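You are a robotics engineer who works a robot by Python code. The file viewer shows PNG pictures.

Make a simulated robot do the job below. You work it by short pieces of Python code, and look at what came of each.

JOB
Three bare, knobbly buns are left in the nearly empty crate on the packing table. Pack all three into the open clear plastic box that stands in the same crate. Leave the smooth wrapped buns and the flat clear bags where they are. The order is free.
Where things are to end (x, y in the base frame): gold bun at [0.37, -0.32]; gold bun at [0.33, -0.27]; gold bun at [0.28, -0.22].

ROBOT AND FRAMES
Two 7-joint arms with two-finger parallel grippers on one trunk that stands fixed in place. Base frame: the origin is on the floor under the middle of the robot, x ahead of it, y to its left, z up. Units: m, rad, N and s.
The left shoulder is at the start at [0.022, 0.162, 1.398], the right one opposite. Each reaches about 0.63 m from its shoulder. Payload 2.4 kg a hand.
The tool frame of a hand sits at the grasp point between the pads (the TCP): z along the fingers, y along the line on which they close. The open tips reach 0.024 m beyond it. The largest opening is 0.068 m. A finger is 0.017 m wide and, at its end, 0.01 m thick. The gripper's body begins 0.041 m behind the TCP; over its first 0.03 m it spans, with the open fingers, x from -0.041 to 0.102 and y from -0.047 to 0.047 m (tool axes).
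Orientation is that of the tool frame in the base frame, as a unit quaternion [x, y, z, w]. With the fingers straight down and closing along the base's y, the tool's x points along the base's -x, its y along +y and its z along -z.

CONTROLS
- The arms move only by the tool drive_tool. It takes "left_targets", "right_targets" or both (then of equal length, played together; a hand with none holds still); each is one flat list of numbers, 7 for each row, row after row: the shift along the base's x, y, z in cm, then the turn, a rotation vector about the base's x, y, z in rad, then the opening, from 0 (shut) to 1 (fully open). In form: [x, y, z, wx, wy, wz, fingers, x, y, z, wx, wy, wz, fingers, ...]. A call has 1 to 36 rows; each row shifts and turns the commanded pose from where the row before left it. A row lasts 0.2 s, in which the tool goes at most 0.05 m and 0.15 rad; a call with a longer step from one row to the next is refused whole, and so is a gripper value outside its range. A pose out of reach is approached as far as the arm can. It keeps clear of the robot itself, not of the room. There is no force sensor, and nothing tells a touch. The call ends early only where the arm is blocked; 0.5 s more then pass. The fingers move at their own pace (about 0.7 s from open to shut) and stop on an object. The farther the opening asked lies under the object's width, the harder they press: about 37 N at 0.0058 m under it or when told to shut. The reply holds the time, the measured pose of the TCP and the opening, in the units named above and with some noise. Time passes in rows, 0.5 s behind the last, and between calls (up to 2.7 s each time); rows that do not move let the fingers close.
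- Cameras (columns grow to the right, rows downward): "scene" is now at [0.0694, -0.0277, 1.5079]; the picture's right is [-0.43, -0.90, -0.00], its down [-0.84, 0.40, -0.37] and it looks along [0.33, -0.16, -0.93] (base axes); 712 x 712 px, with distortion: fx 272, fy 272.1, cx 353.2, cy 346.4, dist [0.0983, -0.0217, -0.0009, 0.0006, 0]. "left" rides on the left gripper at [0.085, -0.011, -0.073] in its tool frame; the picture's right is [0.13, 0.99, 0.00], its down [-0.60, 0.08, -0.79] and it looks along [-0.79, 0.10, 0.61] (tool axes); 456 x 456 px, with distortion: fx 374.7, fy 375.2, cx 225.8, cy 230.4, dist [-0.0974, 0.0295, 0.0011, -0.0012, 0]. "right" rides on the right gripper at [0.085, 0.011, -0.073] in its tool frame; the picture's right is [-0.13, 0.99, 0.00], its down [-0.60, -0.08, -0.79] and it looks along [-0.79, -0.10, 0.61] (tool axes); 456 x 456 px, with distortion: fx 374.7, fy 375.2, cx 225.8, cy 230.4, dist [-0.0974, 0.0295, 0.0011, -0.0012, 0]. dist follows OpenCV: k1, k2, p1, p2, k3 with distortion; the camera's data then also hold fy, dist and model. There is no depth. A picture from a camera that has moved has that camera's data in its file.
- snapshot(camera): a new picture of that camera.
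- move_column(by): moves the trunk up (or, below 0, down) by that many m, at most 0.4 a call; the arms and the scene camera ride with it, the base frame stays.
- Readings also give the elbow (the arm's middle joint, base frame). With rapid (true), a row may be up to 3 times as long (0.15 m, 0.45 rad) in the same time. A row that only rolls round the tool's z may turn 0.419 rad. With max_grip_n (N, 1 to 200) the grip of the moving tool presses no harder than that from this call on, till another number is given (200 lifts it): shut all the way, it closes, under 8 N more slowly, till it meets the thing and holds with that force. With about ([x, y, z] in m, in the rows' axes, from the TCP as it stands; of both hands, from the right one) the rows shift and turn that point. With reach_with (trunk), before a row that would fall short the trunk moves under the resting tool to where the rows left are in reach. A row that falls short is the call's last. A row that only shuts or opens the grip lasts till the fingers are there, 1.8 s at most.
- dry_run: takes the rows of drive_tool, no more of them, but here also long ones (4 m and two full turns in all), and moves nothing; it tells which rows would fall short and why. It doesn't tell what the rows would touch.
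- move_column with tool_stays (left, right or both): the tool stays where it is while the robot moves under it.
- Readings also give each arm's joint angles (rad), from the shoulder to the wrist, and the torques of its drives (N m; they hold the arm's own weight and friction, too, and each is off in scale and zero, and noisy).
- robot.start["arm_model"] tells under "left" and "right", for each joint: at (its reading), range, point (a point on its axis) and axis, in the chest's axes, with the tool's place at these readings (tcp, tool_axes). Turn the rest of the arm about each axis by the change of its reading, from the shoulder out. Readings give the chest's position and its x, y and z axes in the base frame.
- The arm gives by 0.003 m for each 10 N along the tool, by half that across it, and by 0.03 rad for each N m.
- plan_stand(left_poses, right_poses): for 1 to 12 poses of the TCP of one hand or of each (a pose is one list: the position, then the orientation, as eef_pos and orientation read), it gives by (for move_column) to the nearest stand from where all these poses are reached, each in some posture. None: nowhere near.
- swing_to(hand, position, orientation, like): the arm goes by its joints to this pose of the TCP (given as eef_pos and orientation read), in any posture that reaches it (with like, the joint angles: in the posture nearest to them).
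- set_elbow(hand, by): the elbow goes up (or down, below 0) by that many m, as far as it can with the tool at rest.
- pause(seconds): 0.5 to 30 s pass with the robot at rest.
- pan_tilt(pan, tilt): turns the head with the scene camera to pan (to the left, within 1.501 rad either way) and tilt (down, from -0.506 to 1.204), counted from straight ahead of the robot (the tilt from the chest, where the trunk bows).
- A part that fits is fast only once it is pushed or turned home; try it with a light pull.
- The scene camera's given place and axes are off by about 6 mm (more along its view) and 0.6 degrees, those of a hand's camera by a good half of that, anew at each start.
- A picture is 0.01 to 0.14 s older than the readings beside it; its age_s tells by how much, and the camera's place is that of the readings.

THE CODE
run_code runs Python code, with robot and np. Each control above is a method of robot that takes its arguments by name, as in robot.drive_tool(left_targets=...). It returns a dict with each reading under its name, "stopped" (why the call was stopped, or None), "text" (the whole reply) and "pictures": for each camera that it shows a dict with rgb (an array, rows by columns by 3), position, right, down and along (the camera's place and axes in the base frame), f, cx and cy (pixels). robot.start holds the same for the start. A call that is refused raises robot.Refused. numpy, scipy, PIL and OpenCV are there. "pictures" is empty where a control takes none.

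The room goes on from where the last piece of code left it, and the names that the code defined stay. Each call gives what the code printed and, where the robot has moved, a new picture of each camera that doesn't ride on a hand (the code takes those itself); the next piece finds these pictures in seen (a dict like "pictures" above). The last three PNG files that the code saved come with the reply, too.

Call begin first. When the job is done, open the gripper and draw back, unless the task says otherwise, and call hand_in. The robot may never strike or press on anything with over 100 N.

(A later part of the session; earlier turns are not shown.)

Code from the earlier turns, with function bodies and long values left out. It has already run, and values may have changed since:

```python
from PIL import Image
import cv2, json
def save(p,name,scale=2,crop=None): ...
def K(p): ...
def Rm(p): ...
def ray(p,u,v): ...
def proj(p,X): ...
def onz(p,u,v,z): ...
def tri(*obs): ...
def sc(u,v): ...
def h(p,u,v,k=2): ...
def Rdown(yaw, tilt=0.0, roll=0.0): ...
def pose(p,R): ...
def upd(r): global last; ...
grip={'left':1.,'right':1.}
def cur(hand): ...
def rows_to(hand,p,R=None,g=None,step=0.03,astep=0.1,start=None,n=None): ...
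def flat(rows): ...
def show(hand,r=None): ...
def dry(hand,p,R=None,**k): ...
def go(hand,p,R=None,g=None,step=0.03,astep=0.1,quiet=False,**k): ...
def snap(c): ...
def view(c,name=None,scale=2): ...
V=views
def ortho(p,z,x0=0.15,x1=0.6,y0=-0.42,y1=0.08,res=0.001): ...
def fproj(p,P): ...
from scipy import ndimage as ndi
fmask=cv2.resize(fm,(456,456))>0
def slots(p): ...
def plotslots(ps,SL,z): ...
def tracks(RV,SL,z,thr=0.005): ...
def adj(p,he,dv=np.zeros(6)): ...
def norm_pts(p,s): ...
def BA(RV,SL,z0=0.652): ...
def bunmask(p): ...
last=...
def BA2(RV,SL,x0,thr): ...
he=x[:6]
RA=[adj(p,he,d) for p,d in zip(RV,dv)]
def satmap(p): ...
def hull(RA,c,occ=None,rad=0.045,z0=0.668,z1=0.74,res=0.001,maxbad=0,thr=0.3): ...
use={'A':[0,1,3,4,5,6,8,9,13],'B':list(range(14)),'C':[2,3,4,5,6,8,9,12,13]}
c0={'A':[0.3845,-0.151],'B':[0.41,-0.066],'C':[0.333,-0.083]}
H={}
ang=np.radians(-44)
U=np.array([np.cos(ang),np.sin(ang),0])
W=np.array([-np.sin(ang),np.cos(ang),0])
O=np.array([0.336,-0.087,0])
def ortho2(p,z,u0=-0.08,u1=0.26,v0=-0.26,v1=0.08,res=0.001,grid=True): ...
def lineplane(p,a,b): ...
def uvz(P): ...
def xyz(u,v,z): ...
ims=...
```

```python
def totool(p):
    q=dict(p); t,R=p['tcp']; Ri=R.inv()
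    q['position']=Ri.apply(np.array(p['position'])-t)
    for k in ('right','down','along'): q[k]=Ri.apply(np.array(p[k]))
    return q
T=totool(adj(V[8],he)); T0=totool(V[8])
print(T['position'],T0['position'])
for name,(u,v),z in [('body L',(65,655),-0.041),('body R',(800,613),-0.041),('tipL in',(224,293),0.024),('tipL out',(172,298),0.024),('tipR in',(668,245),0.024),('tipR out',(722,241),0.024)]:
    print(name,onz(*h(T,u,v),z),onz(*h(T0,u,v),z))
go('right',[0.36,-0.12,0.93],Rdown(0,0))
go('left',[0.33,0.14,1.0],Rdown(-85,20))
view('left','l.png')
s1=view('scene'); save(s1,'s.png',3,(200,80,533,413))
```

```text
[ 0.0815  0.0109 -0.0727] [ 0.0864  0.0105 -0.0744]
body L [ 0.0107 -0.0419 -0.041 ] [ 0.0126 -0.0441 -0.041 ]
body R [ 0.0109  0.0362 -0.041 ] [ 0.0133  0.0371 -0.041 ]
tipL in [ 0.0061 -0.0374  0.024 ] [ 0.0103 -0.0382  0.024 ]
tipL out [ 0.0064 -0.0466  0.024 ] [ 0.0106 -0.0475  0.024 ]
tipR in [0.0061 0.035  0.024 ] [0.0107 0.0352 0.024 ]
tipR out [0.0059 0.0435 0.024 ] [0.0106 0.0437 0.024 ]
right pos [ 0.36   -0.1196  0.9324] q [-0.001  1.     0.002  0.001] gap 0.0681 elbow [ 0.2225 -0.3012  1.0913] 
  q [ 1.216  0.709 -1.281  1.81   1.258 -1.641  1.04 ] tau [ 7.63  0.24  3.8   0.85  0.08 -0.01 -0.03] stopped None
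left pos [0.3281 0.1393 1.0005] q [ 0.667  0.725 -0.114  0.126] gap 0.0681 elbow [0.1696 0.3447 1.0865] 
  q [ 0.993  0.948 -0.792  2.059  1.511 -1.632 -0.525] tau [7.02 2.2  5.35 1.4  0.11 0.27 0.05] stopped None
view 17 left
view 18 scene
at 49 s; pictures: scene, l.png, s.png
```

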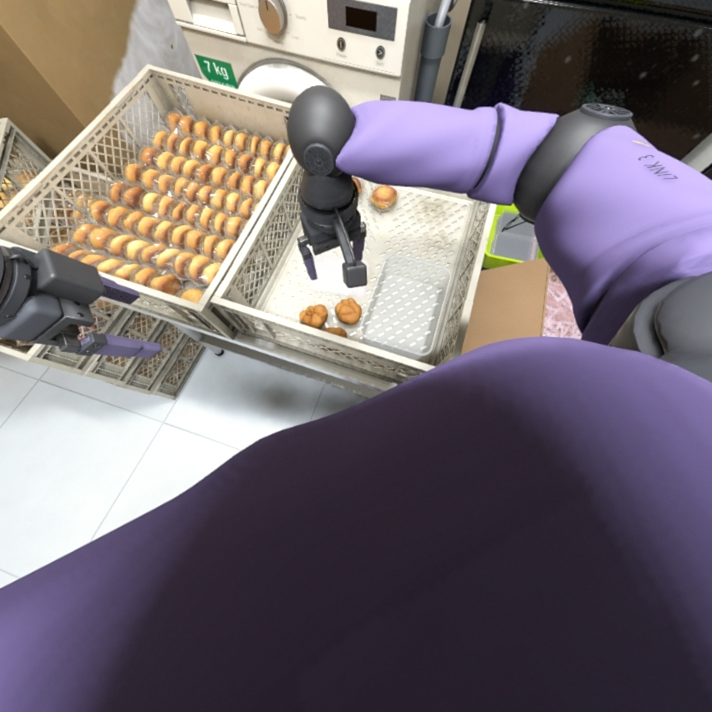

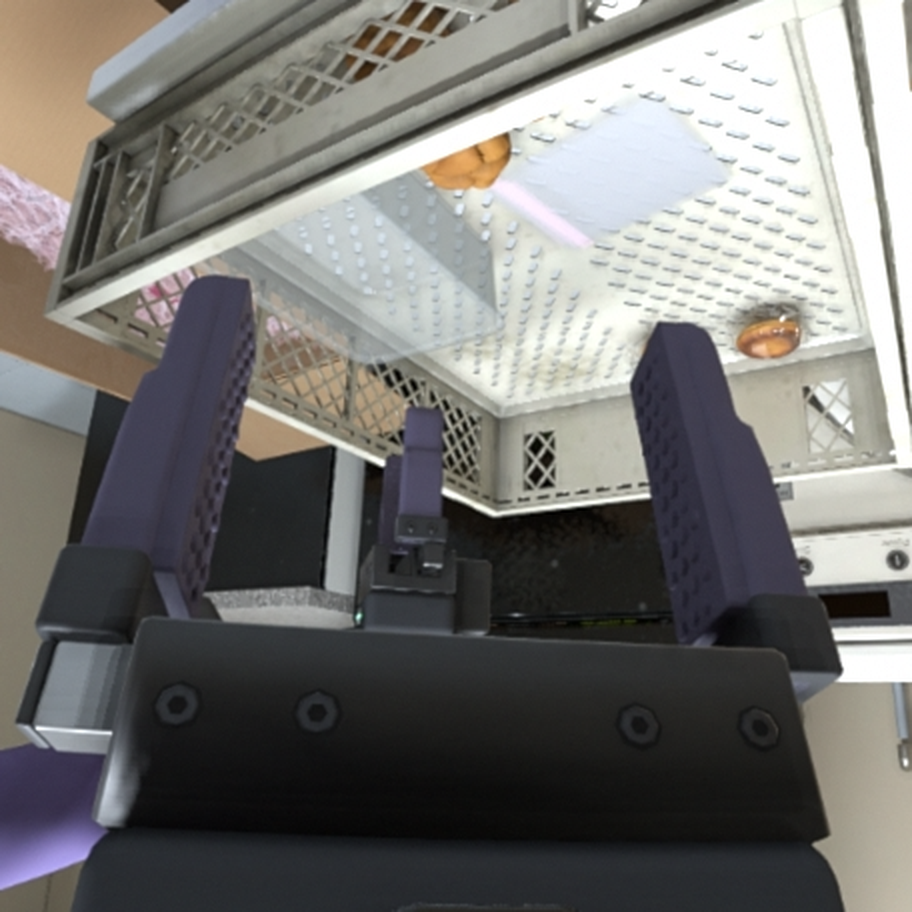

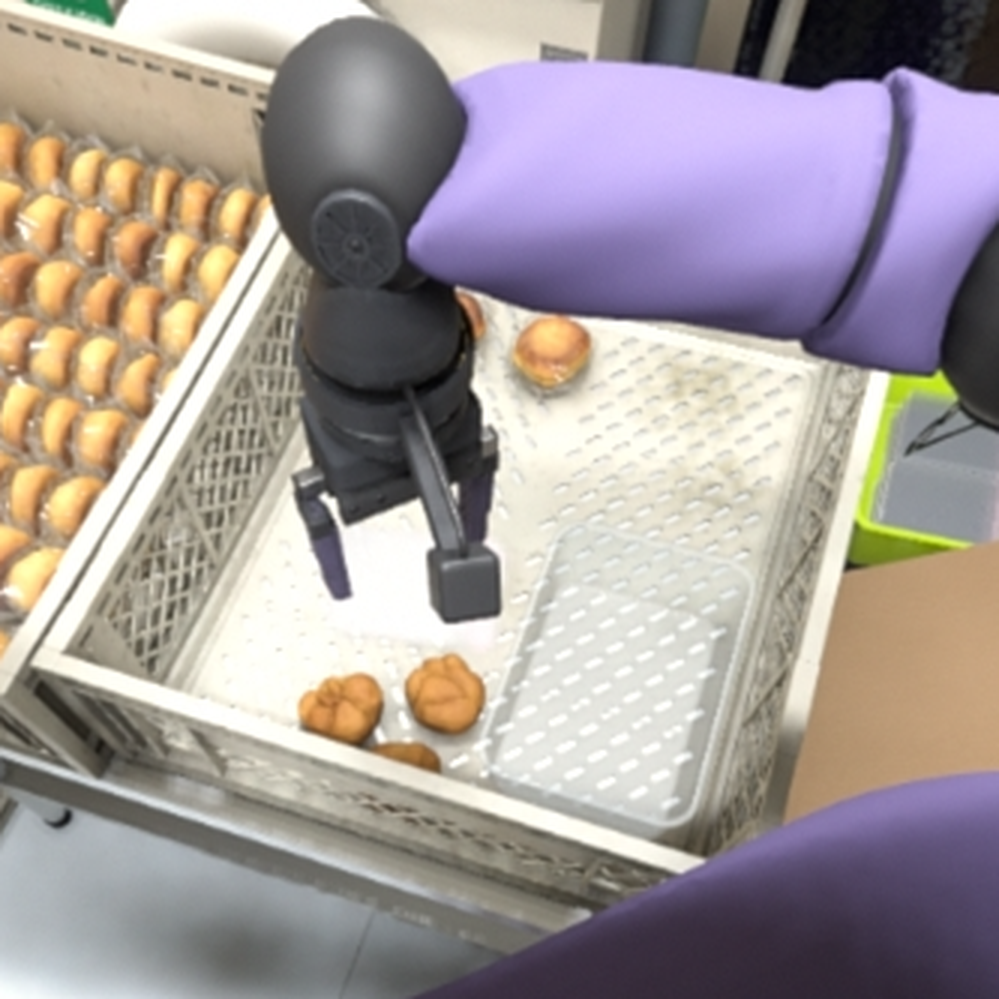

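```python
dry('left',[0.28,0.17,0.98],Rdown(-125,0))
go('left',[0.28,0.17,0.98],Rdown(-125,0))
view('left','l.png')
ims=[ortho2(RA[i],0.672,res=0.00075) for i in (0,1,7,9,12,10)]
Image.fromarray(np.vstack([np.hstack(ims[i:i+3]) for i in (0,3)])).save('o.png')
```

```text
every row is in reach
left pos [0.2817 0.1688 0.9812] q [ 0.887  0.462 -0.003  0.   ] gap 0.0681 elbow [0.1668 0.3554 1.093 ] 
  q [ 1.021  1.012 -0.937  2.281  1.384 -1.836 -1.038] tau [ 7.01  1.3   4.6   0.68  0.08 -0.12 -0.04] stopped None
view 19 left
at 51 s; pictures: scene, l.png, o.png
```

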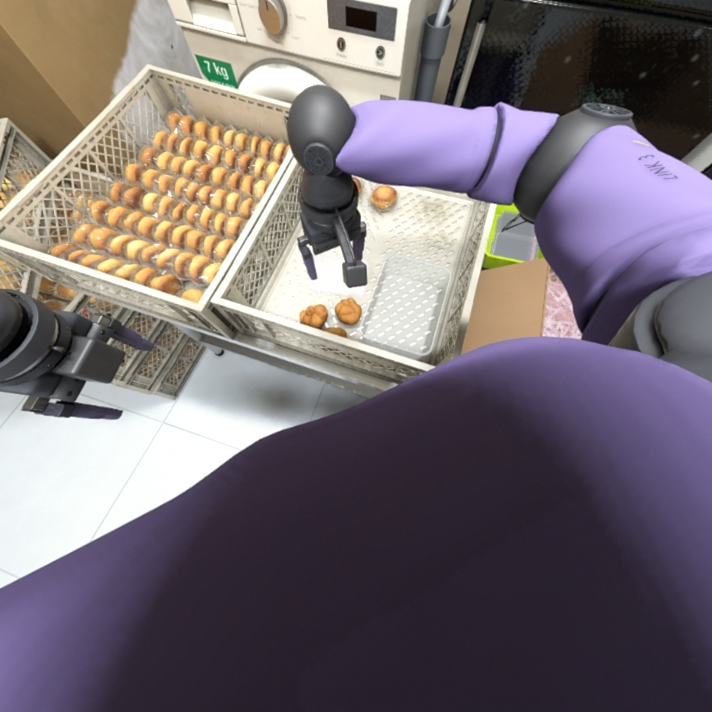

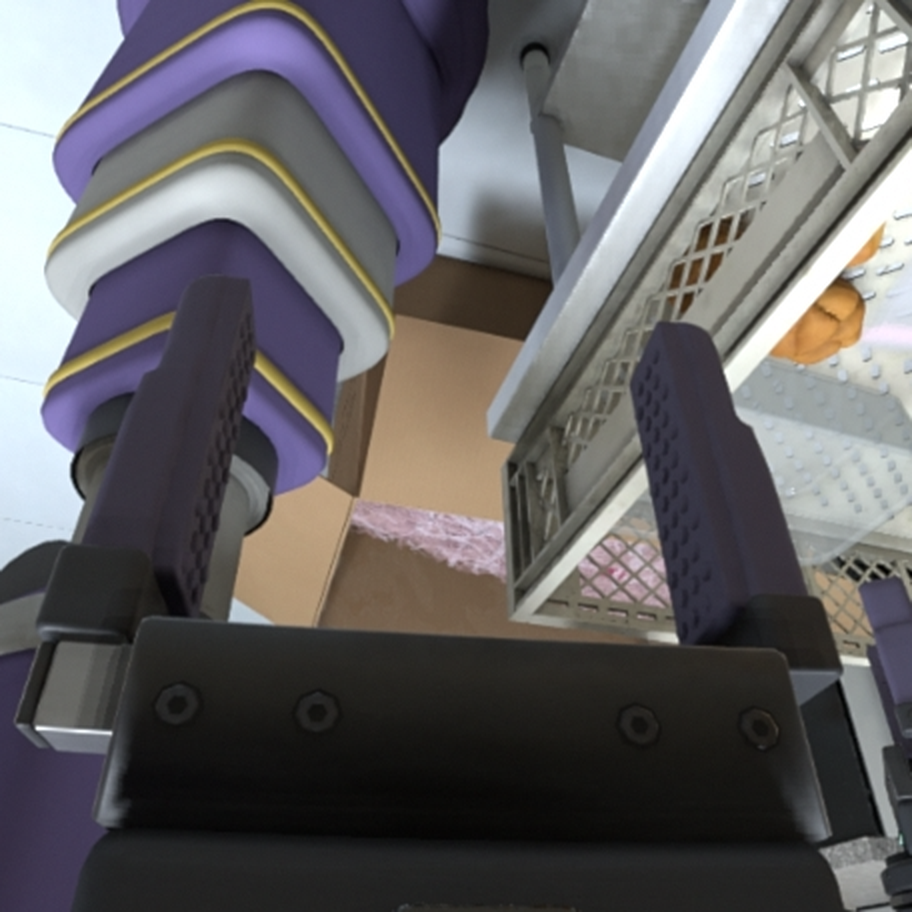

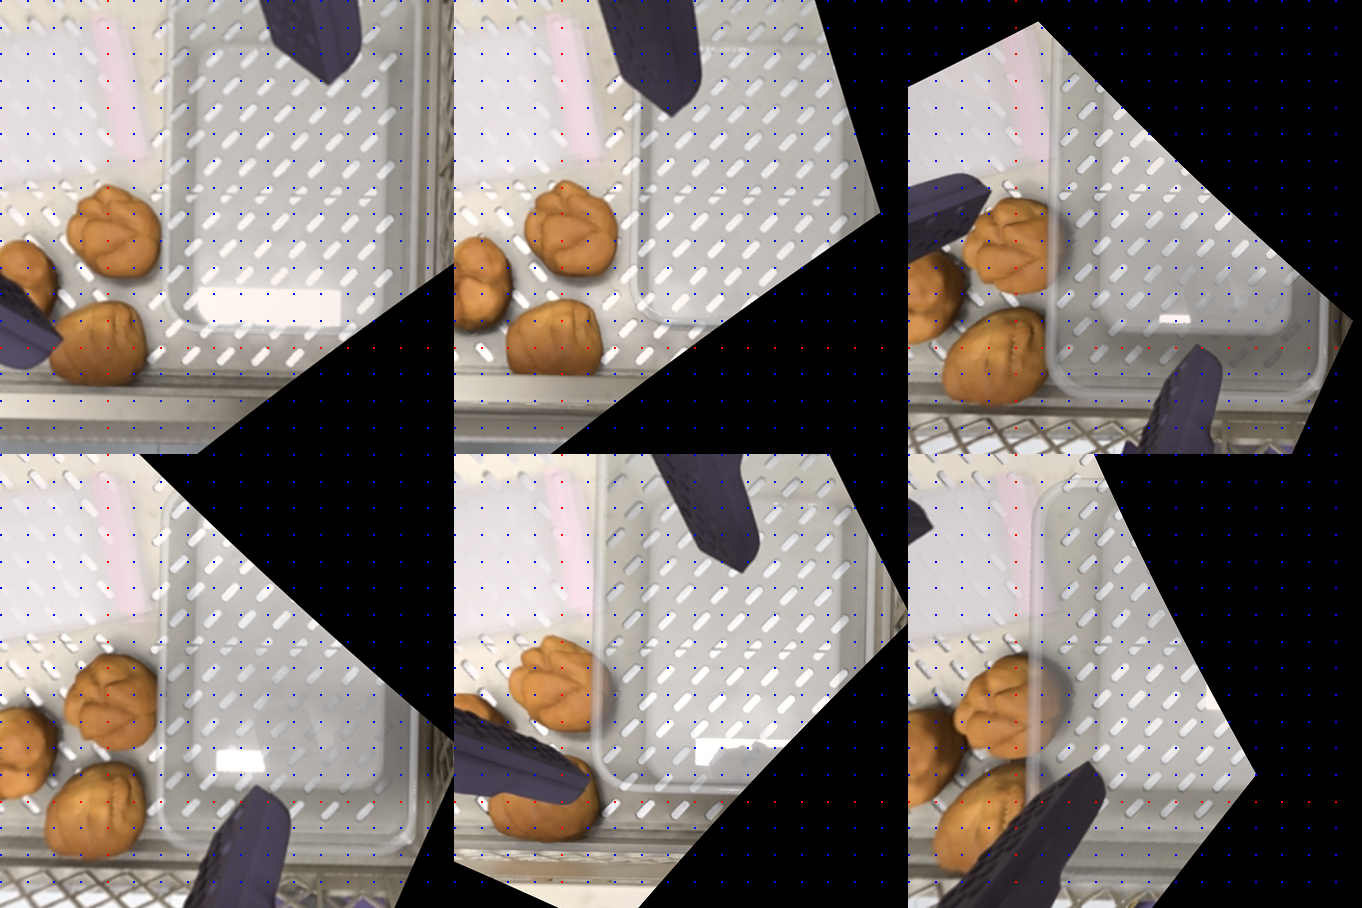

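```python
go('left',[0.28,0.23,0.98],Rdown(-70,10))
go('right',[0.37,-0.15,0.87],Rdown(10,0))
r=upd(robot.move_column(by=-0.10,tool_stays='right')); print(r['stopped'],r['chest position'],r['chest axes']); show('left'); show('right')
def drypath(ps,hand='right'):
    rows=[];st=cur(hand)
    for p,R in ps:
        rows+=rows_to(hand,p,R,start=st,step=0.08,astep=0.4); st=(np.array(p),R)
    print(len(rows),robot.dry_run(**{hand+'_targets':flat(rows)})['text'])
drypath([([0.385,-0.151,0.87],Rdown(10)),([0.385,-0.151,0.70],Rdown(10))])
drypath([([0.41,-0.07,0.87],Rdown(67)),([0.41,-0.07,0.70],Rdown(67))])
drypath([([0.36,-0.11,0.87],Rdown(136,20)),([0.336,-0.087,0.70],Rdown(136,20))])
drypath([(xyz(0.187,-0.137,0.87),Rdown(-44)),(xyz(0.187,-0.137,0.70),Rdown(-44))])
drypath([(xyz(0.05,-0.137,0.87),Rdown(136,10)),(xyz(0.05,-0.137,0.70),Rdown(136,10))])
```

```text
left pos [0.2802 0.2327 0.9798] q [ 0.568  0.818 -0.047  0.071] gap 0.0681 elbow [0.0942 0.3952 1.1366] 
  q [ 0.81   1.401 -0.775  2.243  1.518 -1.466 -0.431] tau [5.34 3.07 5.25 0.29 0.12 0.01 0.01] stopped None
right pos [ 0.3715 -0.1485  0.8714] q [-0.087  0.996 -0.002 -0.001] gap 0.0681 elbow [ 0.2074 -0.3027  1.0741] 
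  q [ 1.11   0.731 -1.34   1.637  1.171 -1.461  0.709] tau [ 7.41  1.65  3.51  1.36 -0.07  0.02  0.03] stopped None
None [0.0365, 0.0008, 1.0716] [[0.9917, -0.0001, -0.1286], [0.0, 1.0, -0.0006], [0.1286, 0.0006, 0.9917]]
left pos [0.2784 0.2303 0.8798] q [ 0.569  0.818 -0.046  0.071] gap 0.0681 elbow [0.093  0.3997 1.0422] 
  q [ 0.66   1.438 -0.59   2.306  1.511 -1.449 -0.415] tau [ 3.94  3.52  4.59  0.32 -0.01  0.17 -0.05] stopped None
right pos [ 0.3711 -0.1484  0.8719] q [-0.086  0.996 -0.001  0.   ] gap 0.0681 elbow [ 0.2233 -0.3209  1.0125] 
  q [ 1.332  0.813 -1.22   1.866  1.353 -1.716  0.82 ] tau [ 7.03  0.45  3.47  0.49 -0.07  0.08 -0.03] stopped None
4 every row is in reach
6 every row is in reach
9 every row is in reach
6 every row is in reach
9 every row is in reach
at 57 s; pictures: scene
```

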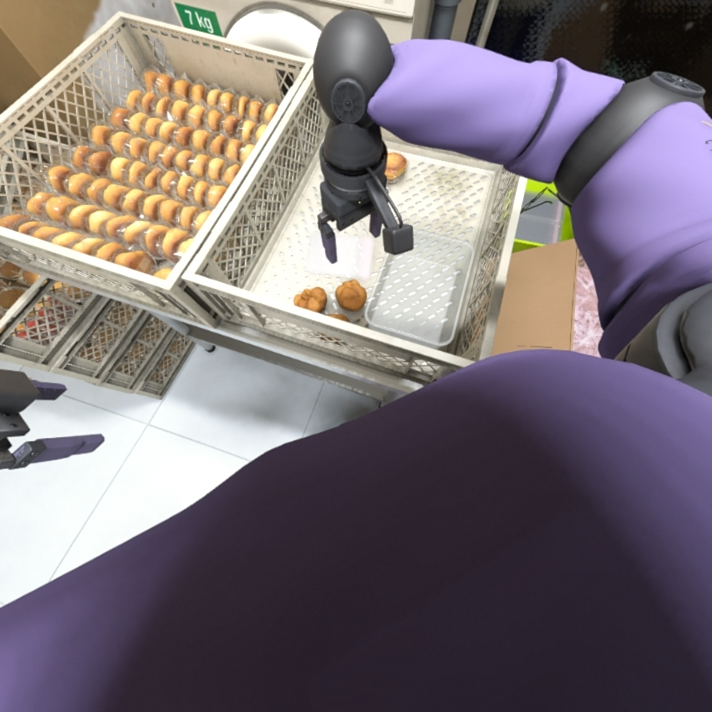

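```python
from scipy.spatial import cKDTree
def boxpts(x,y,z,d=0.003):
    g=[np.linspace(a,b,max(2,int(np.ceil((b-a)/d))+1)) for a,b in (x,y,z)]
    P=np.stack(np.meshgrid(*g,indexing='ij'),-1)
    m=np.ones(P.shape[:3],bool); m[1:-1,1:-1,1:-1]=False
    return P[m]
def gripper_parts(gap=0.068):
    g=gap/2
    th=np.linspace(0,2*np.pi,40); cyl=np.array([[0.04*np.cos(t),0.04*np.sin(t),z] for t in th for z in np.arange(-0.2,-0.1,0.005)])
    return {'fing':np.vstack([boxpts((-.0085,.0085),(s*g,s*(g+.01))[::s],(0.005,0.024),0.002) for s in (1,-1)]+[boxpts((-.01,.01),(s*g,s*(g+.013))[::s],(-0.05,0.005),0.002) for s in (1,-1)]),
     'body':np.vstack([boxpts((-.022,.022),(-.047,.047),(-.11,-.041)),boxpts((-.041,-.02),(-.04,.04),(-.1,-.045))]),
     'cam':np.vstack([boxpts((.066,.104),(-.008,.03),(-.1,-.055)),boxpts((.03,.08),(0,.02),(-.12,-.08))]),'wrist':cyl}
def wallpts():
    out=[]
    for z in np.arange(0.67,0.7421,0.003):
        f=(z-0.67)/0.072; e=0.009*f+ (0.002 if f>0.9 else 0)
        hu=0.1065+e;hv=0.071+e;r=0.018+e
        for t in np.linspace(0,1,80):
            for s in (1,-1):
                out.append(xyz(0.119+(2*t-1)*(hu-r),-0.136+s*hv,z)); out.append(xyz(0.119+s*hu,-0.136+(2*t-1)*(hv-r),z))
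        for t in np.linspace(0,2*np.pi,60):
            out.append(xyz(0.119+np.sign(np.cos(t))*(hu-r)+r*np.cos(t),-0.136+np.sign(np.sin(t))*(hv-r)+r*np.sin(t),z))
    return np.array(out)
BOX=cKDTree(wallpts())
CR=cKDTree(np.array([xyz(-0.033+0.015*v,v,z) for v in np.arange(-0.25,0.22,0.003) for z in np.arange(0.67,0.816,0.003)]+[xyz(u,v,z) for v in (-0.23,0.2) for u in np.arange(-0.033,0.4,0.004) for z in np.arange(0.67,0.816,0.004)]))
obst={'box':BOX,'crate':CR}
for k in 'ABC': obst[k]=cKDTree(H[k][H[k][:,2]<0.716])
def clear(p,R,skip=(),gap=0.068):
    out={}
    for n,P in gripper_parts(gap).items():
        Q=R.apply(P)+p
        for k,t in obst.items():
            if k in skip: continue
            d=t.query(Q,distance_upper_bound=0.02)[0].min()
            if d<0.02: out[n+'-'+k]=round(d*1000,1)
        if Q[:,2].min()<0.69: out[n+'-floor']=round((Q[:,2].min()-0.67)*1000,1)
    return out
def band(k,yaw,xoff=0):
    P=H[k]; P=P[(P[:,2]>0.676)&(P[:,2]<0.712)]; c=P.mean(0); R=Rdown(yaw); Q=R.inv().apply(P-c)
    B=Q[np.abs(Q[:,0]-xoff)<0.0085]; lo,hi=B[:,1].min(),B[:,1].max()
    return c+R.apply([xoff,(lo+hi)/2,0]),hi-lo+0.001
for k,yaws in (('A',(0,5,10,15,20)),('B',(55,60,67,75,90)),('C',(126,131,136,141,146))):
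    for yaw in yaws:
        c,w=band(k,yaw); p=np.array([c[0],c[1],0.70])
        print(k,yaw,c,round(w*1000,1),clear(p,Rdown(yaw,20 if k=='C' else 0),skip=(k,) if k!='C' else 'ABC'))
```

```text
A 0 [ 0.3849 -0.151   0.6927] 61.0 {'fing-box': np.float64(1.4), 'fing-B': np.float64(4.5), 'fing-C': np.float64(12.4), 'fing-floor': np.float64(6.0), 'body-box': np.float64(1.4), 'cam-box': np.float64(13.0), 'cam-crate': np.float64(18.0)}
A 5 [ 0.3849 -0.151   0.6927] 61.7 {'fing-box': np.float64(3.6), 'fing-B': np.float64(6.8), 'fing-C': np.float64(9.1), 'fing-floor': np.float64(6.0), 'body-box': np.float64(1.2), 'cam-box': np.float64(13.0)}
A 10 [ 0.3849 -0.151   0.6927] 62.0 {'fing-box': np.float64(6.3), 'fing-B': np.float64(9.5), 'fing-C': np.float64(6.5), 'fing-floor': np.float64(6.0), 'body-box': np.float64(1.0), 'cam-box': np.float64(13.0)}
A 15 [ 0.3849 -0.151   0.6927] 61.9 {'fing-box': np.float64(9.2), 'fing-B': np.float64(12.5), 'fing-C': np.float64(4.4), 'fing-floor': np.float64(6.0), 'body-box': np.float64(1.2), 'cam-box': np.float64(13.0)}
A 20 [ 0.385  -0.1511  0.6927] 62.2 {'fing-box': np.float64(12.3), 'fing-B': np.float64(16.1), 'fing-C': np.float64(2.7), 'fing-floor': np.float64(6.0), 'body-box': np.float64(2.1), 'cam-box': np.float64(13.4)}
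B 55 [ 0.4095 -0.0719  0.6921] 63.1 {'fing-C': np.float64(11.9), 'fing-floor': np.float64(6.0), 'cam-box': np.float64(15.6)}
B 60 [ 0.4096 -0.0719  0.6921] 62.3 {'fing-C': np.float64(7.9), 'fing-floor': np.float64(6.0), 'cam-box': np.float64(15.2)}
B 67 [ 0.4094 -0.0718  0.6921] 62.2 {'fing-C': np.float64(2.6), 'fing-floor': np.float64(6.0), 'cam-box': np.float64(15.3)}
B 75 [ 0.409  -0.0716  0.6921] 62.4 {'fing-C': np.float64(0.1), 'fing-floor': np.float64(6.0), 'body-crate': np.float64(18.9), 'cam-box': np.float64(16.6)}
B 90 [ 0.409  -0.0717  0.6921] 61.0 {'fing-C': np.float64(0.2), 'fing-floor': np.float64(6.0), 'body-crate': np.float64(16.7)}
C 126 [ 0.3369 -0.0874  0.6926] 66.8 {'fing-box': np.float64(5.7), 'fing-crate': np.float64(11.0), 'fing-floor': np.float64(4.5), 'body-box': np.float64(1.4), 'body-crate': np.float64(4.8), 'cam-box': np.float64(2.9)}
C 131 [ 0.337  -0.0872  0.6926] 66.6 {'fing-box': np.float64(6.4), 'fing-crate': np.float64(14.7), 'fing-floor': np.float64(4.5), 'body-box': np.float64(4.4), 'body-crate': np.float64(8.0), 'cam-box': np.float64(13.7)}
C 136 [ 0.3371 -0.0871  0.6926] 66.0 {'fing-box': np.float64(8.0), 'fing-crate': np.float64(17.1), 'fing-floor': np.float64(4.5), 'body-box': np.float64(7.7), 'body-crate': np.float64(10.2)}
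C 141 [ 0.3373 -0.087   0.6926] 66.1 {'fing-box': np.float64(10.2), 'fing-crate': np.float64(13.3), 'fing-floor': np.float64(4.5), 'body-box': np.float64(10.2), 'body-crate': np.float64(6.8)}
C 146 [ 0.3374 -0.0866  0.6926] 67.5 {'fing-box': np.float64(12.2), 'fing-crate': np.float64(9.7), 'fing-floor': np.float64(4.5), 'body-box': np.float64(12.2), 'body-crate': np.float64(3.8)}
at 57 s; pictures: none, as the robot has not moved
```

```python
def fm_(d): return {k:float(v) for k,v in d.items()}
cA,_=band('A',10)
for tilt,roll in ((0,0),(-10,0),(-15,0),(0,-6),(-10,-5),(-10,5)):
    R=Rdown(10,tilt,roll); p=np.array([cA[0],cA[1],0.690])-R.apply([0,0,0.013])
    print(tilt,roll,p,fm_(clear(p,R,skip='A')))
```

```text
0 0 [ 0.3849 -0.151   0.703 ] {'fing-box': 6.3, 'fing-B': 9.5, 'fing-C': 6.9, 'fing-floor': 9.0, 'body-box': 2.0, 'cam-box': 16.0}
-10 0 [ 0.3872 -0.1506  0.7028] {'fing-box': 13.3, 'fing-B': 7.9, 'fing-C': 7.2, 'fing-floor': 7.7, 'body-box': 6.7}
-15 0 [ 0.3882 -0.1504  0.7026] {'fing-box': 15.3, 'fing-B': 6.9, 'fing-C': 6.5, 'fing-floor': 7.2, 'body-box': 10.3}
0 -6 [ 0.3847 -0.1497  0.7029] {'fing-box': 9.3, 'fing-B': 8.8, 'fing-C': 5.7, 'fing-floor': 4.5, 'body-box': 6.5, 'cam-box': 13.5, 'cam-crate': 19.0}
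-10 -5 [ 0.3869 -0.1495  0.7028] {'fing-box': 15.3, 'fing-B': 7.3, 'fing-C': 6.8, 'fing-floor': 4.0, 'body-box': 11.8}
-10 5 [ 0.3873 -0.1517  0.7028] {'fing-box': 10.8, 'fing-B': 8.4, 'fing-C': 7.2, 'fing-floor': 4.0, 'body-box': 1.4}
at 57 s; pictures: none, as the robot has not moved
```

```python
def err(p,R,hand='right'):
    q,Rq=cur(hand); print('err tool mm',R.inv().apply(q-p)*1000,'rot deg',np.degrees((Rq*R.inv()).as_rotvec()))
def settle(p,R,n=2,tol=0.0007):
    global last
    for i in range(n):
        last=robot.pause(seconds=0.5)
        q,Rq=cur('right')
        if np.linalg.norm(q-p)<tol and (Rq*R.inv()).magnitude()<0.01: break
        go('right',p,R,quiet=True)
    err(p,R)
def overlay(name,ks,target=None):
    p=view('right'); q=adj(p,he)
    im=cv2.resize(np.asarray(p['rgb']).astype(np.uint8),None,fx=2,fy=2,interpolation=cv2.INTER_CUBIC)
    for k in ks:
        uv=fproj(q,H[k][H[k][:,2]<0.716])*2+.5; uv=uv[uv[:,0]>-500]
        if len(uv): cv2.polylines(im,[cv2.convexHull(uv.astype(np.int32))],True,(0,255,0),1)
    if target is not None:
        tp,R=target
        for s in (1,-1):
            Q=R.apply([[x,s*y,0.024] for x,y in ((-.0085,.034),(.0085,.034),(.0085,.044),(-.0085,.044))])+tp
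            cv2.polylines(im,[(fproj(q,Q)*2+.5).astype(np.int32)],True,(255,0,0),1)
    Image.fromarray(im).save(name); return q
RgA=Rdown(10,-12); pA=np.array([cA[0],cA[1],0.690])-RgA.apply([0,0,0.012])
print(pA,fm_(clear(pA,RgA,skip='A')))
hov=pA-RgA.apply([0,0,0.12])
go('right',hov,RgA); settle(hov,RgA); q1=overlay('r.png','ABC',(pA,RgA))
hov=pA-RgA.apply([0,0,0.05])
go('right',hov,RgA,step=0.015); settle(hov,RgA); q2=overlay('r2.png','ABC',(pA,RgA))
```

```text
[ 0.3874 -0.1506  0.7017] {'fing-box': 14.5, 'fing-B': 7.5, 'fing-C': 7.0, 'fing-floor': 6.5, 'body-box': 7.3}
right pos [ 0.4111 -0.1452  0.8178] q [-0.09   0.991 -0.008 -0.104] gap 0.0681 elbow [ 0.2542 -0.264   0.9985] 
  q [ 1.321  0.543 -1.297  1.283  1.351 -1.726  0.527] tau [ 9.05  1.04  3.45  1.05  0.09 -0.16  0.01] stopped None
err tool mm [ 1.277  -1.5083  1.4118] rot deg [-0.1095 -0.1421 -0.1813]
view 20 right
right pos [ 0.3977 -0.1497  0.7514] q [-0.089  0.99  -0.008 -0.108] gap 0.0681 elbow [ 0.2425 -0.2566  0.9673] 
  q [ 1.182  0.52  -1.333  1.208  1.269 -1.574  0.482] tau [ 9.17  1.2   3.16  1.39  0.07 -0.17  0.01] stopped None
err tool mm [-1.0465  1.2532  1.0505] rot deg [-0.0698 -0.5965 -0.1772]
view 21 right
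at 64 s; pictures: scene, r.png, r2.png
```

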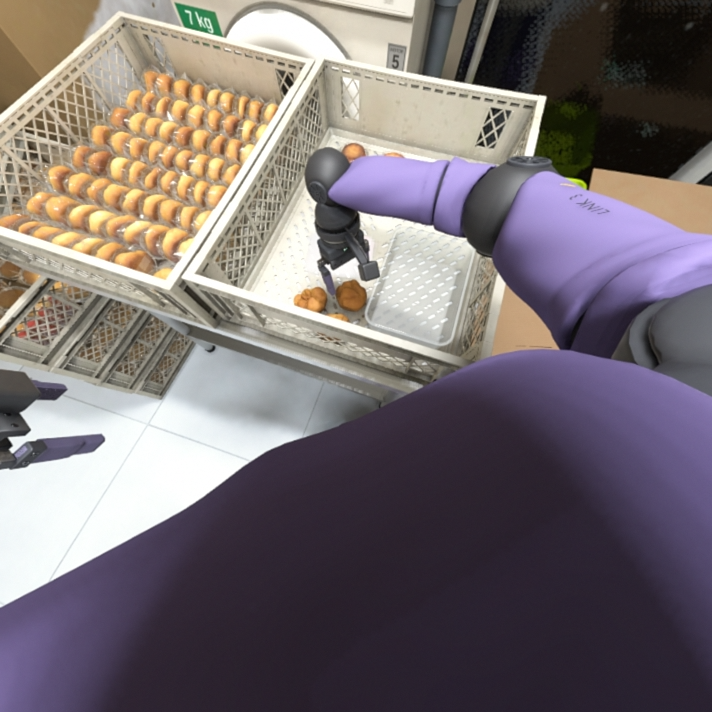

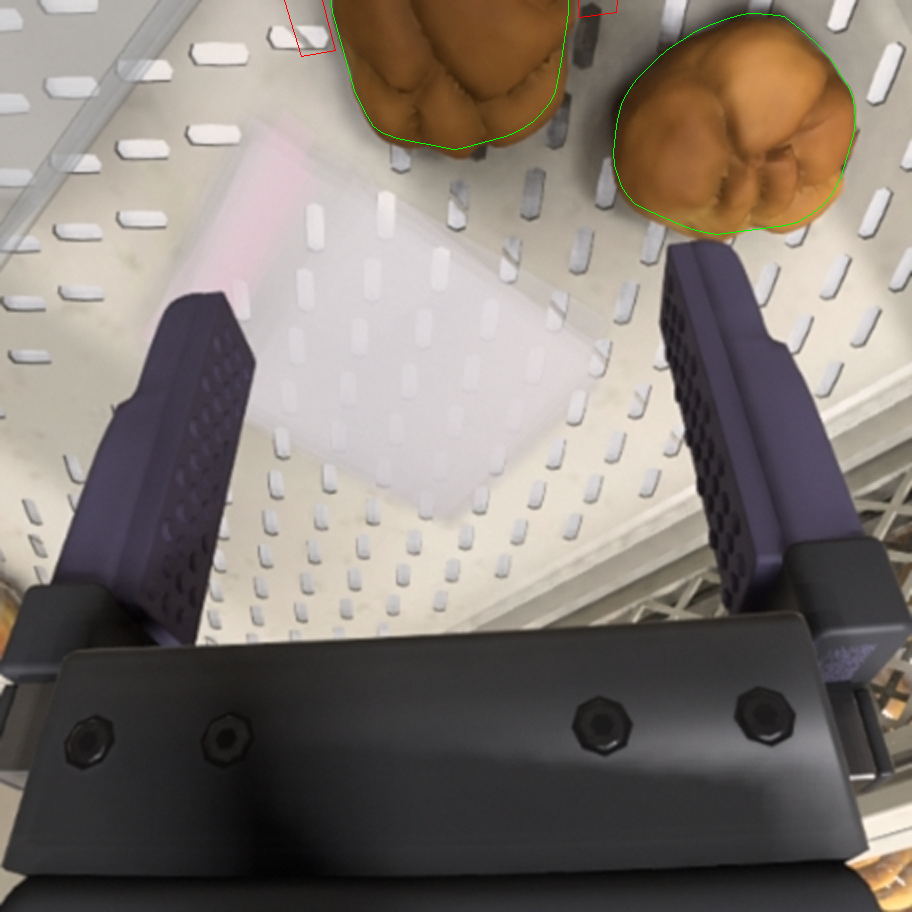

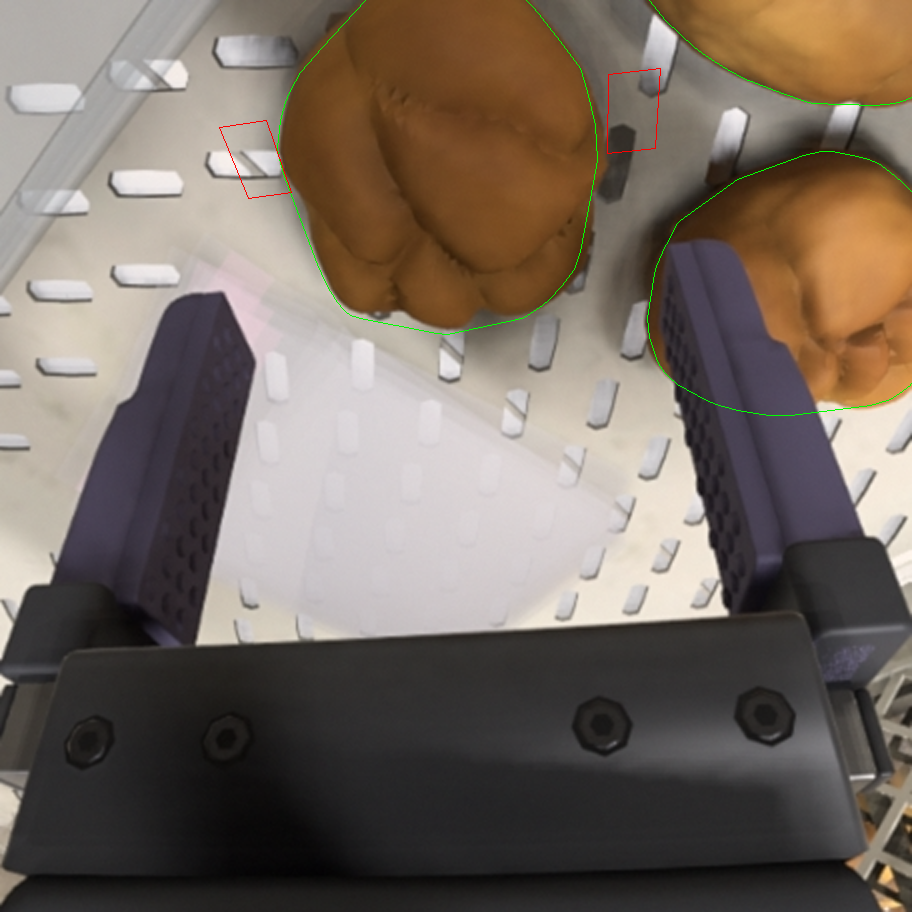

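```python
def rel(d,g=None,n=4,w=(0,0,0),**k):
    if g is not None: grip['right']=g
    d=np.array(d,float);w=np.array(w,float)
    r=upd(robot.drive_tool(right_targets=flat([[*(d*100/n),*(w/n),grip['right']]]*n),**k)); show('right'); return r
rel(RgA.apply([0,0,0.027]),n=5); err(pA,RgA); overlay('r.png','A')
```

```text
right pos [ 0.393  -0.1478  0.7234] q [-0.085  0.991 -0.01  -0.1  ] gap 0.0681 elbow [ 0.2401 -0.2544  0.9529] 
  q [ 1.122  0.504 -1.346  1.169  1.223 -1.494  0.478] tau [ 8.45  0.5   2.86  1.1   0.02 -0.05 -0.02] stopped None
err tool mm [ -1.3752   1.7622 -22.4385] rot deg [-0.0798 -0.4828 -0.1783]
view 22 right
at 66 s; pictures: scene, r.png
```

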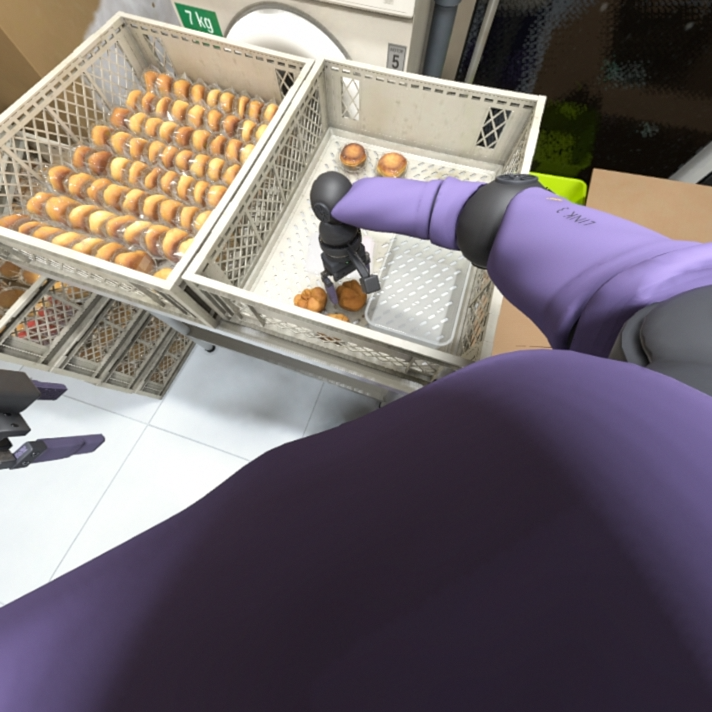

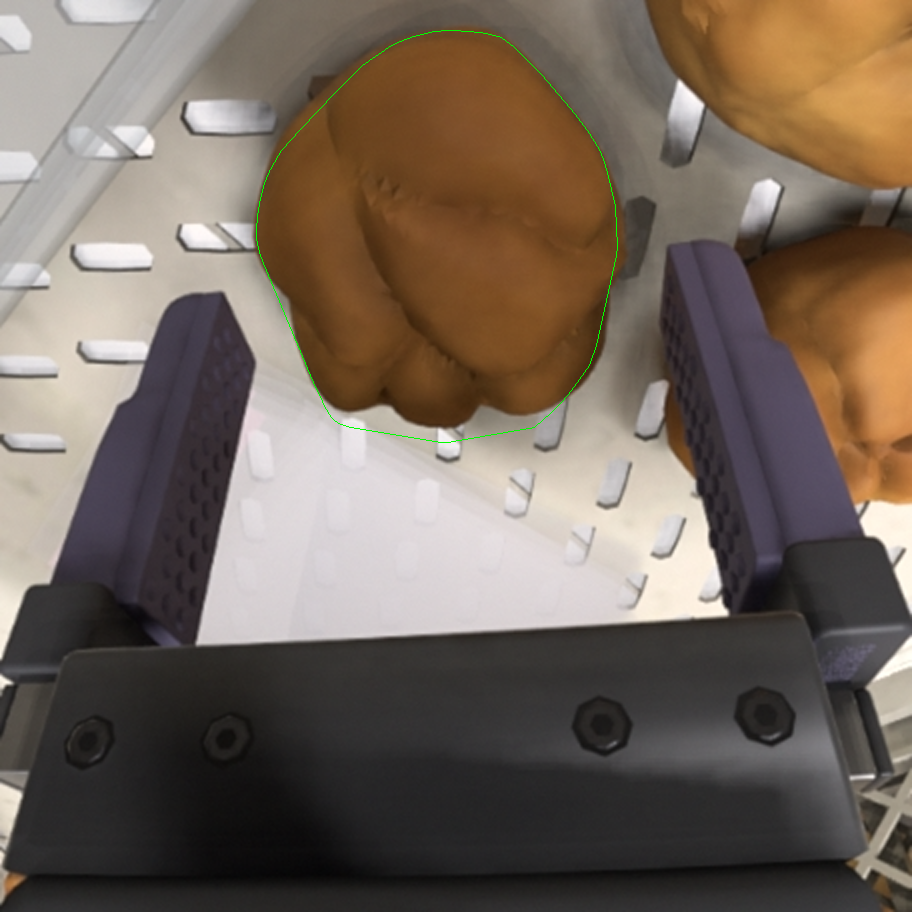

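```python
rel(RgA.apply([0.001,-0.0005,0.022]),n=6); err(pA,RgA); overlay('r.png','A')
s1=view('scene'); save(s1,'s.png',4,(250,150,500,400))
```

```text
right pos [ 0.3891 -0.1486  0.7011] q [-0.085  0.991 -0.01  -0.099] gap 0.0681 elbow [ 0.2365 -0.2492  0.9469] 
  q [ 1.082  0.476 -1.354  1.101  1.201 -1.436  0.447] tau [ 7.9   1.3   2.85  1.54  0.04 -0.14 -0.01] stopped None
err tool mm [-2.1189  1.6516  0.2016] rot deg [-0.0698 -0.5965 -0.1772]
view 23 right
view 24 scene
at 67 s; pictures: scene, r.png, s.png
```

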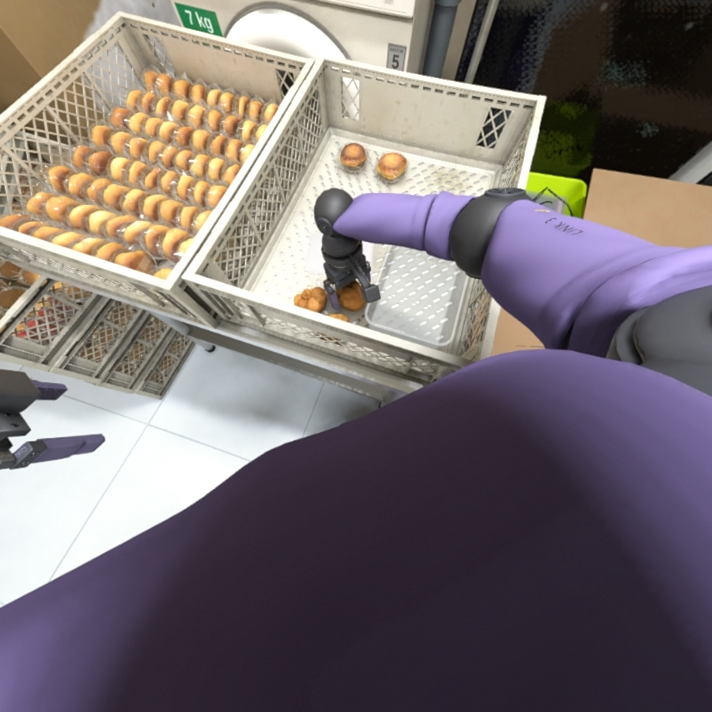

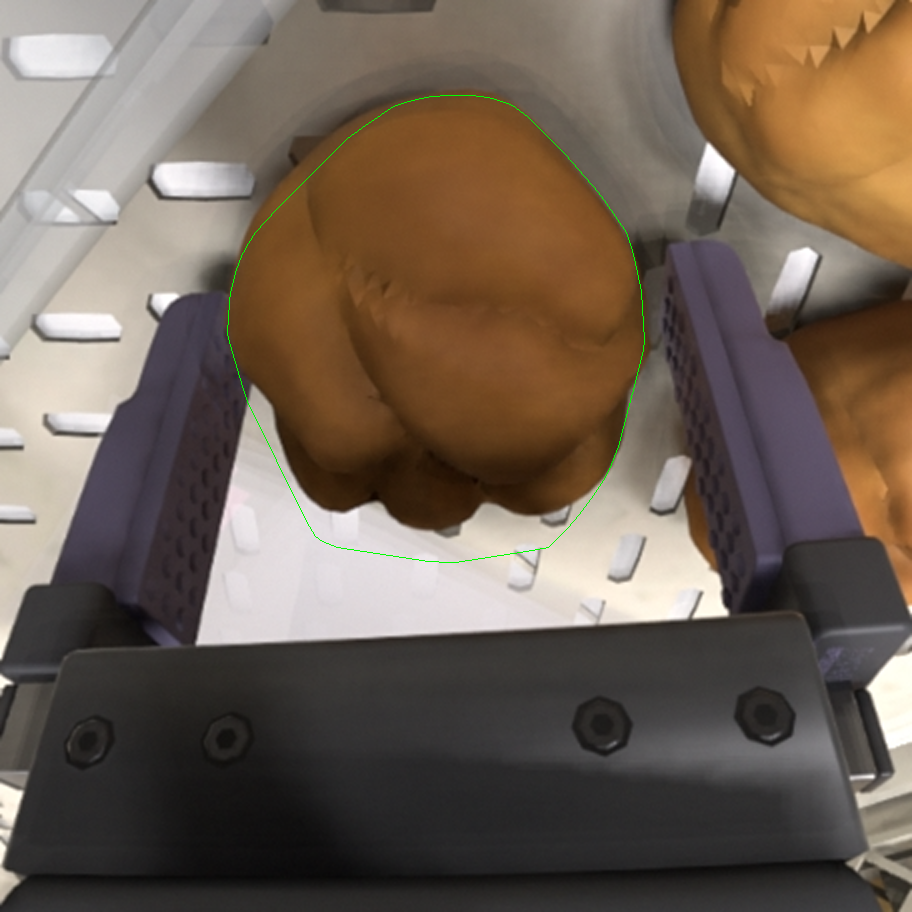

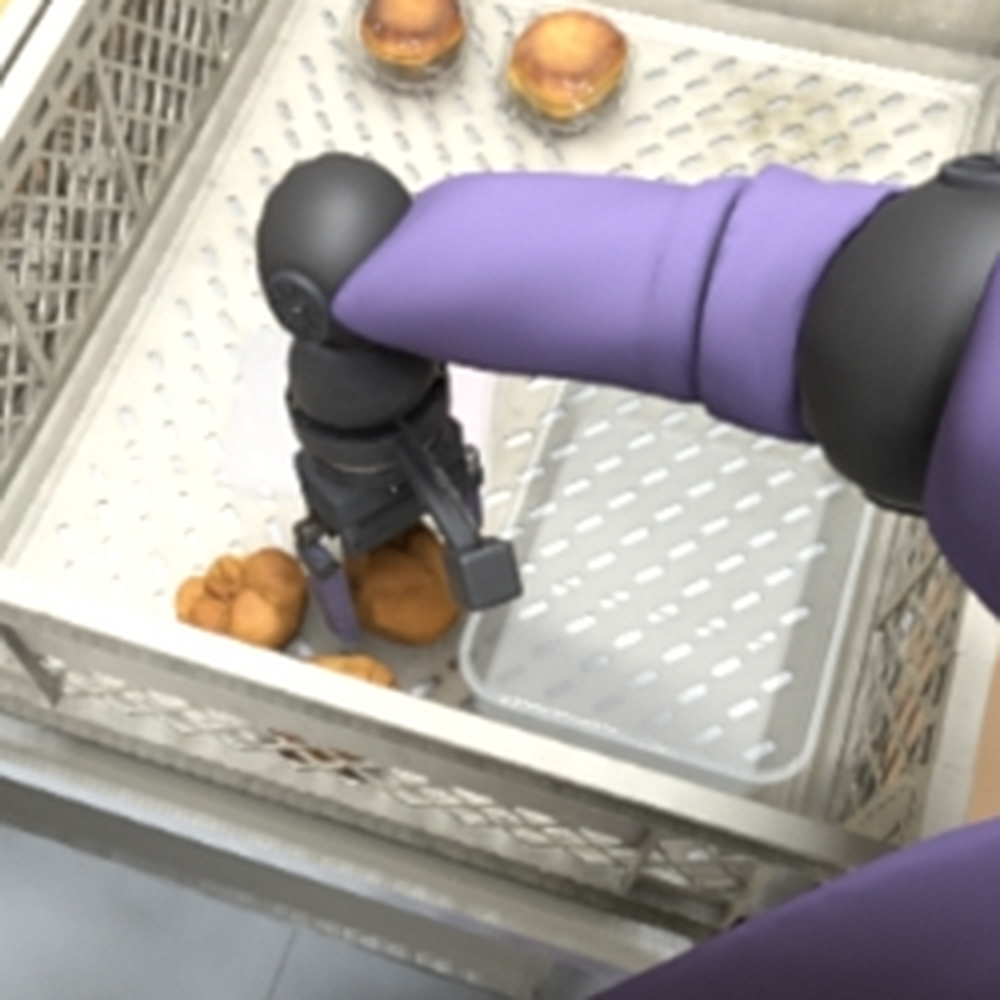

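```python
rel([0,0,0],g=0,n=7,max_grip_n=8)
gA=cur('right'); view('right','r.png')
rel(RgA.apply([0,0,-0.025]),n=5)
view('right','r2.png')
```

```text
right pos [ 0.3898 -0.1498  0.7023] q [-0.086  0.991 -0.006 -0.101] gap 0.0175 elbow [ 0.2365 -0.2492  0.9469] 
  q [ 1.08   0.476 -1.347  1.1    1.204 -1.44   0.438] tau [ 8.22  0.5   2.76  1.04  0.04 -0.13 -0.01] stopped None
view 25 right
right pos [ 0.3927 -0.1503  0.7259] q [-0.086  0.991 -0.006 -0.101] gap 0.0172 elbow [ 0.2394 -0.2562  0.9543] 
  q [ 1.119  0.508 -1.326  1.176  1.222 -1.51   0.469] tau [ 8.65  0.47  2.88  1.09  0.1  -0.13 -0.02] stopped None
view 26 right
at 74 s; pictures: scene, r.png, r2.png
```

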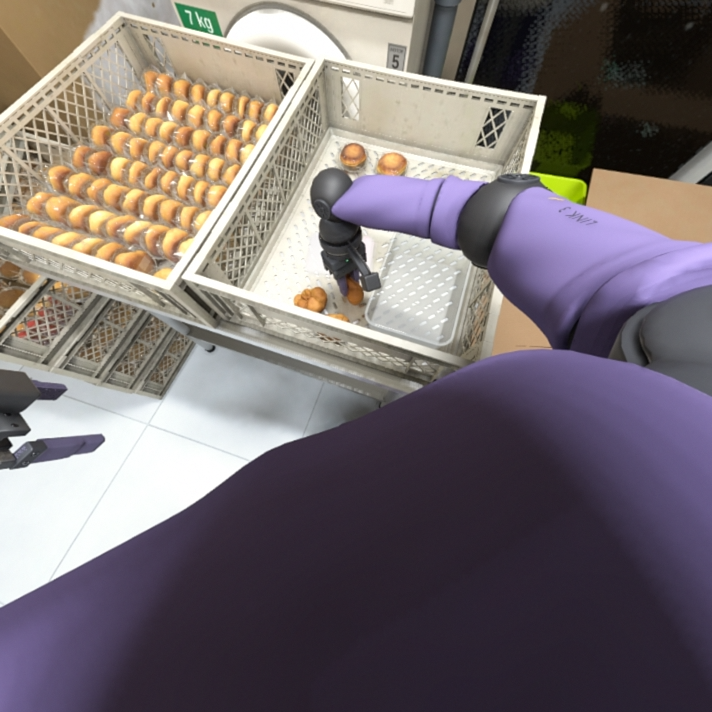

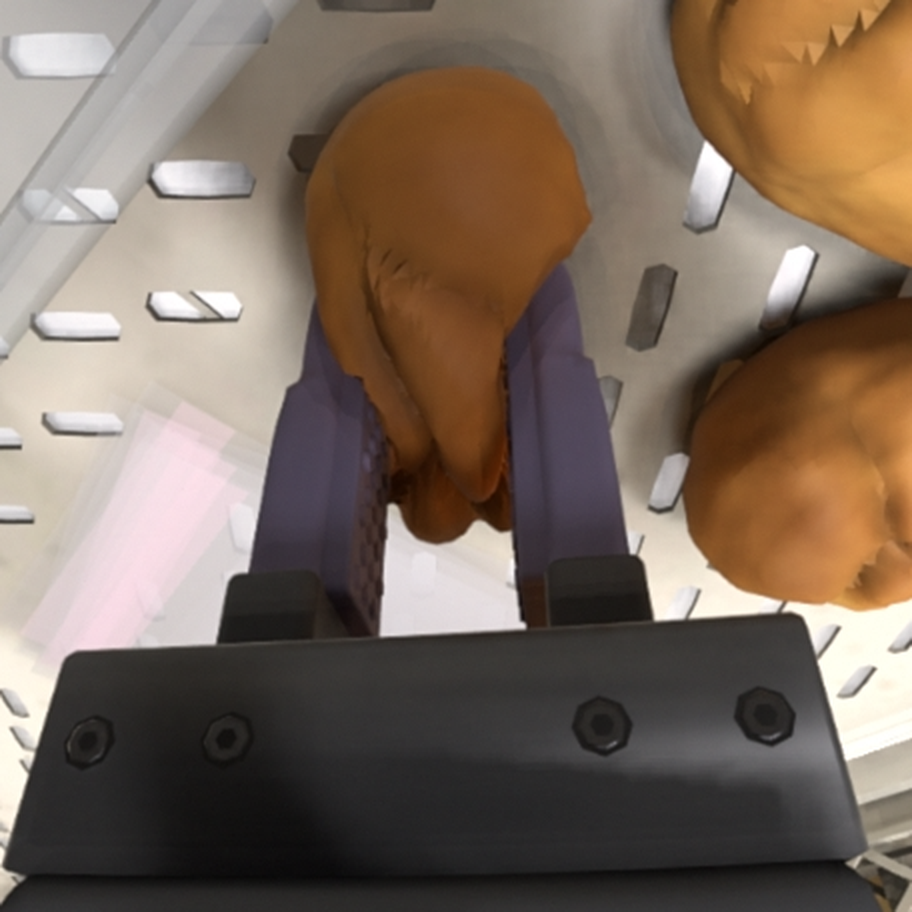

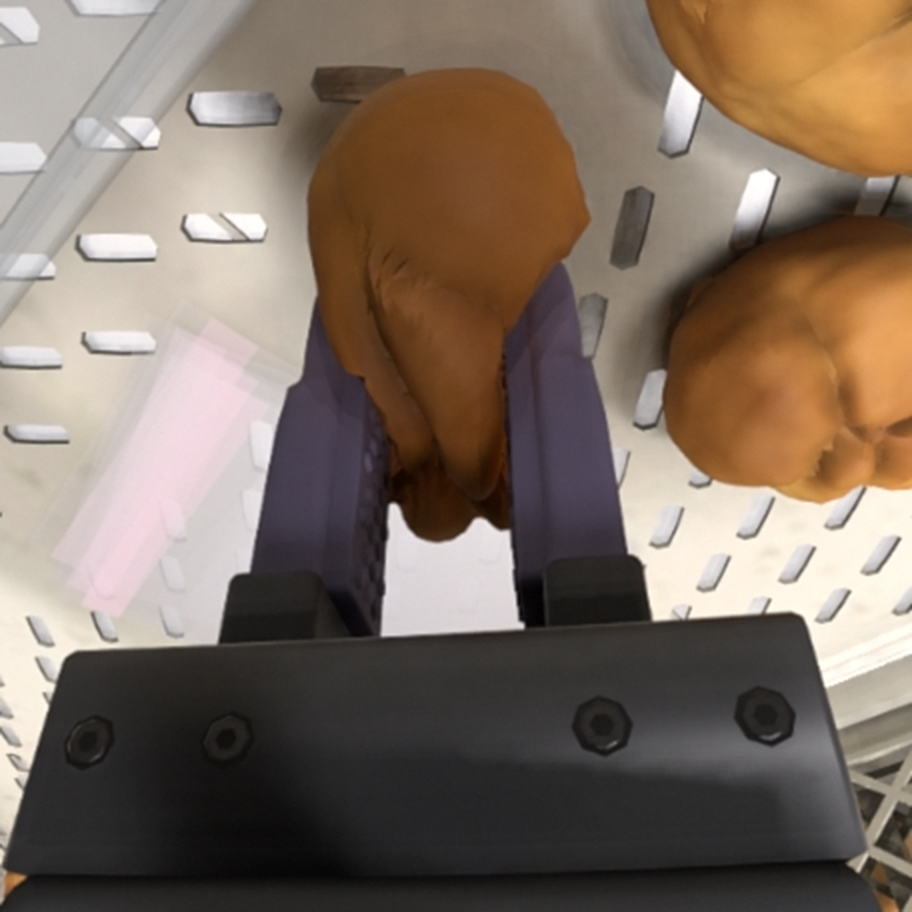

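```python
rel(RgA.apply([0,0,0.024]),n=4)
rows=[[0,0,0,0,0,0,g] for g in np.linspace(0.3,0.68,6)]+[[0,0,0,0,0,0,0.68]]*2
grip['right']=0.68
upd(robot.drive_tool(right_targets=flat(rows))); show('right')
overlay('r.png','A')
```

```text
right pos [ 0.3881 -0.1499  0.7027] q [-0.086  0.991 -0.007 -0.101] gap 0.015 elbow [ 0.2415 -0.2547  0.9453] 
  q [ 1.101  0.494 -1.381  1.131  1.23  -1.435  0.461] tau [ 8.29  0.89  2.93  1.35  0.05 -0.17  0.  ] stopped None
right pos [ 0.388  -0.1497  0.7026] q [-0.087  0.991 -0.009 -0.099] gap 0.0456 elbow [ 0.2415 -0.2547  0.9453] 
  q [ 1.1    0.492 -1.381  1.133  1.225 -1.435  0.464] tau [ 8.34  0.75  2.86  1.08  0.08 -0.14  0.02] stopped None
view 27 right
at 79 s; pictures: scene, r.png
```

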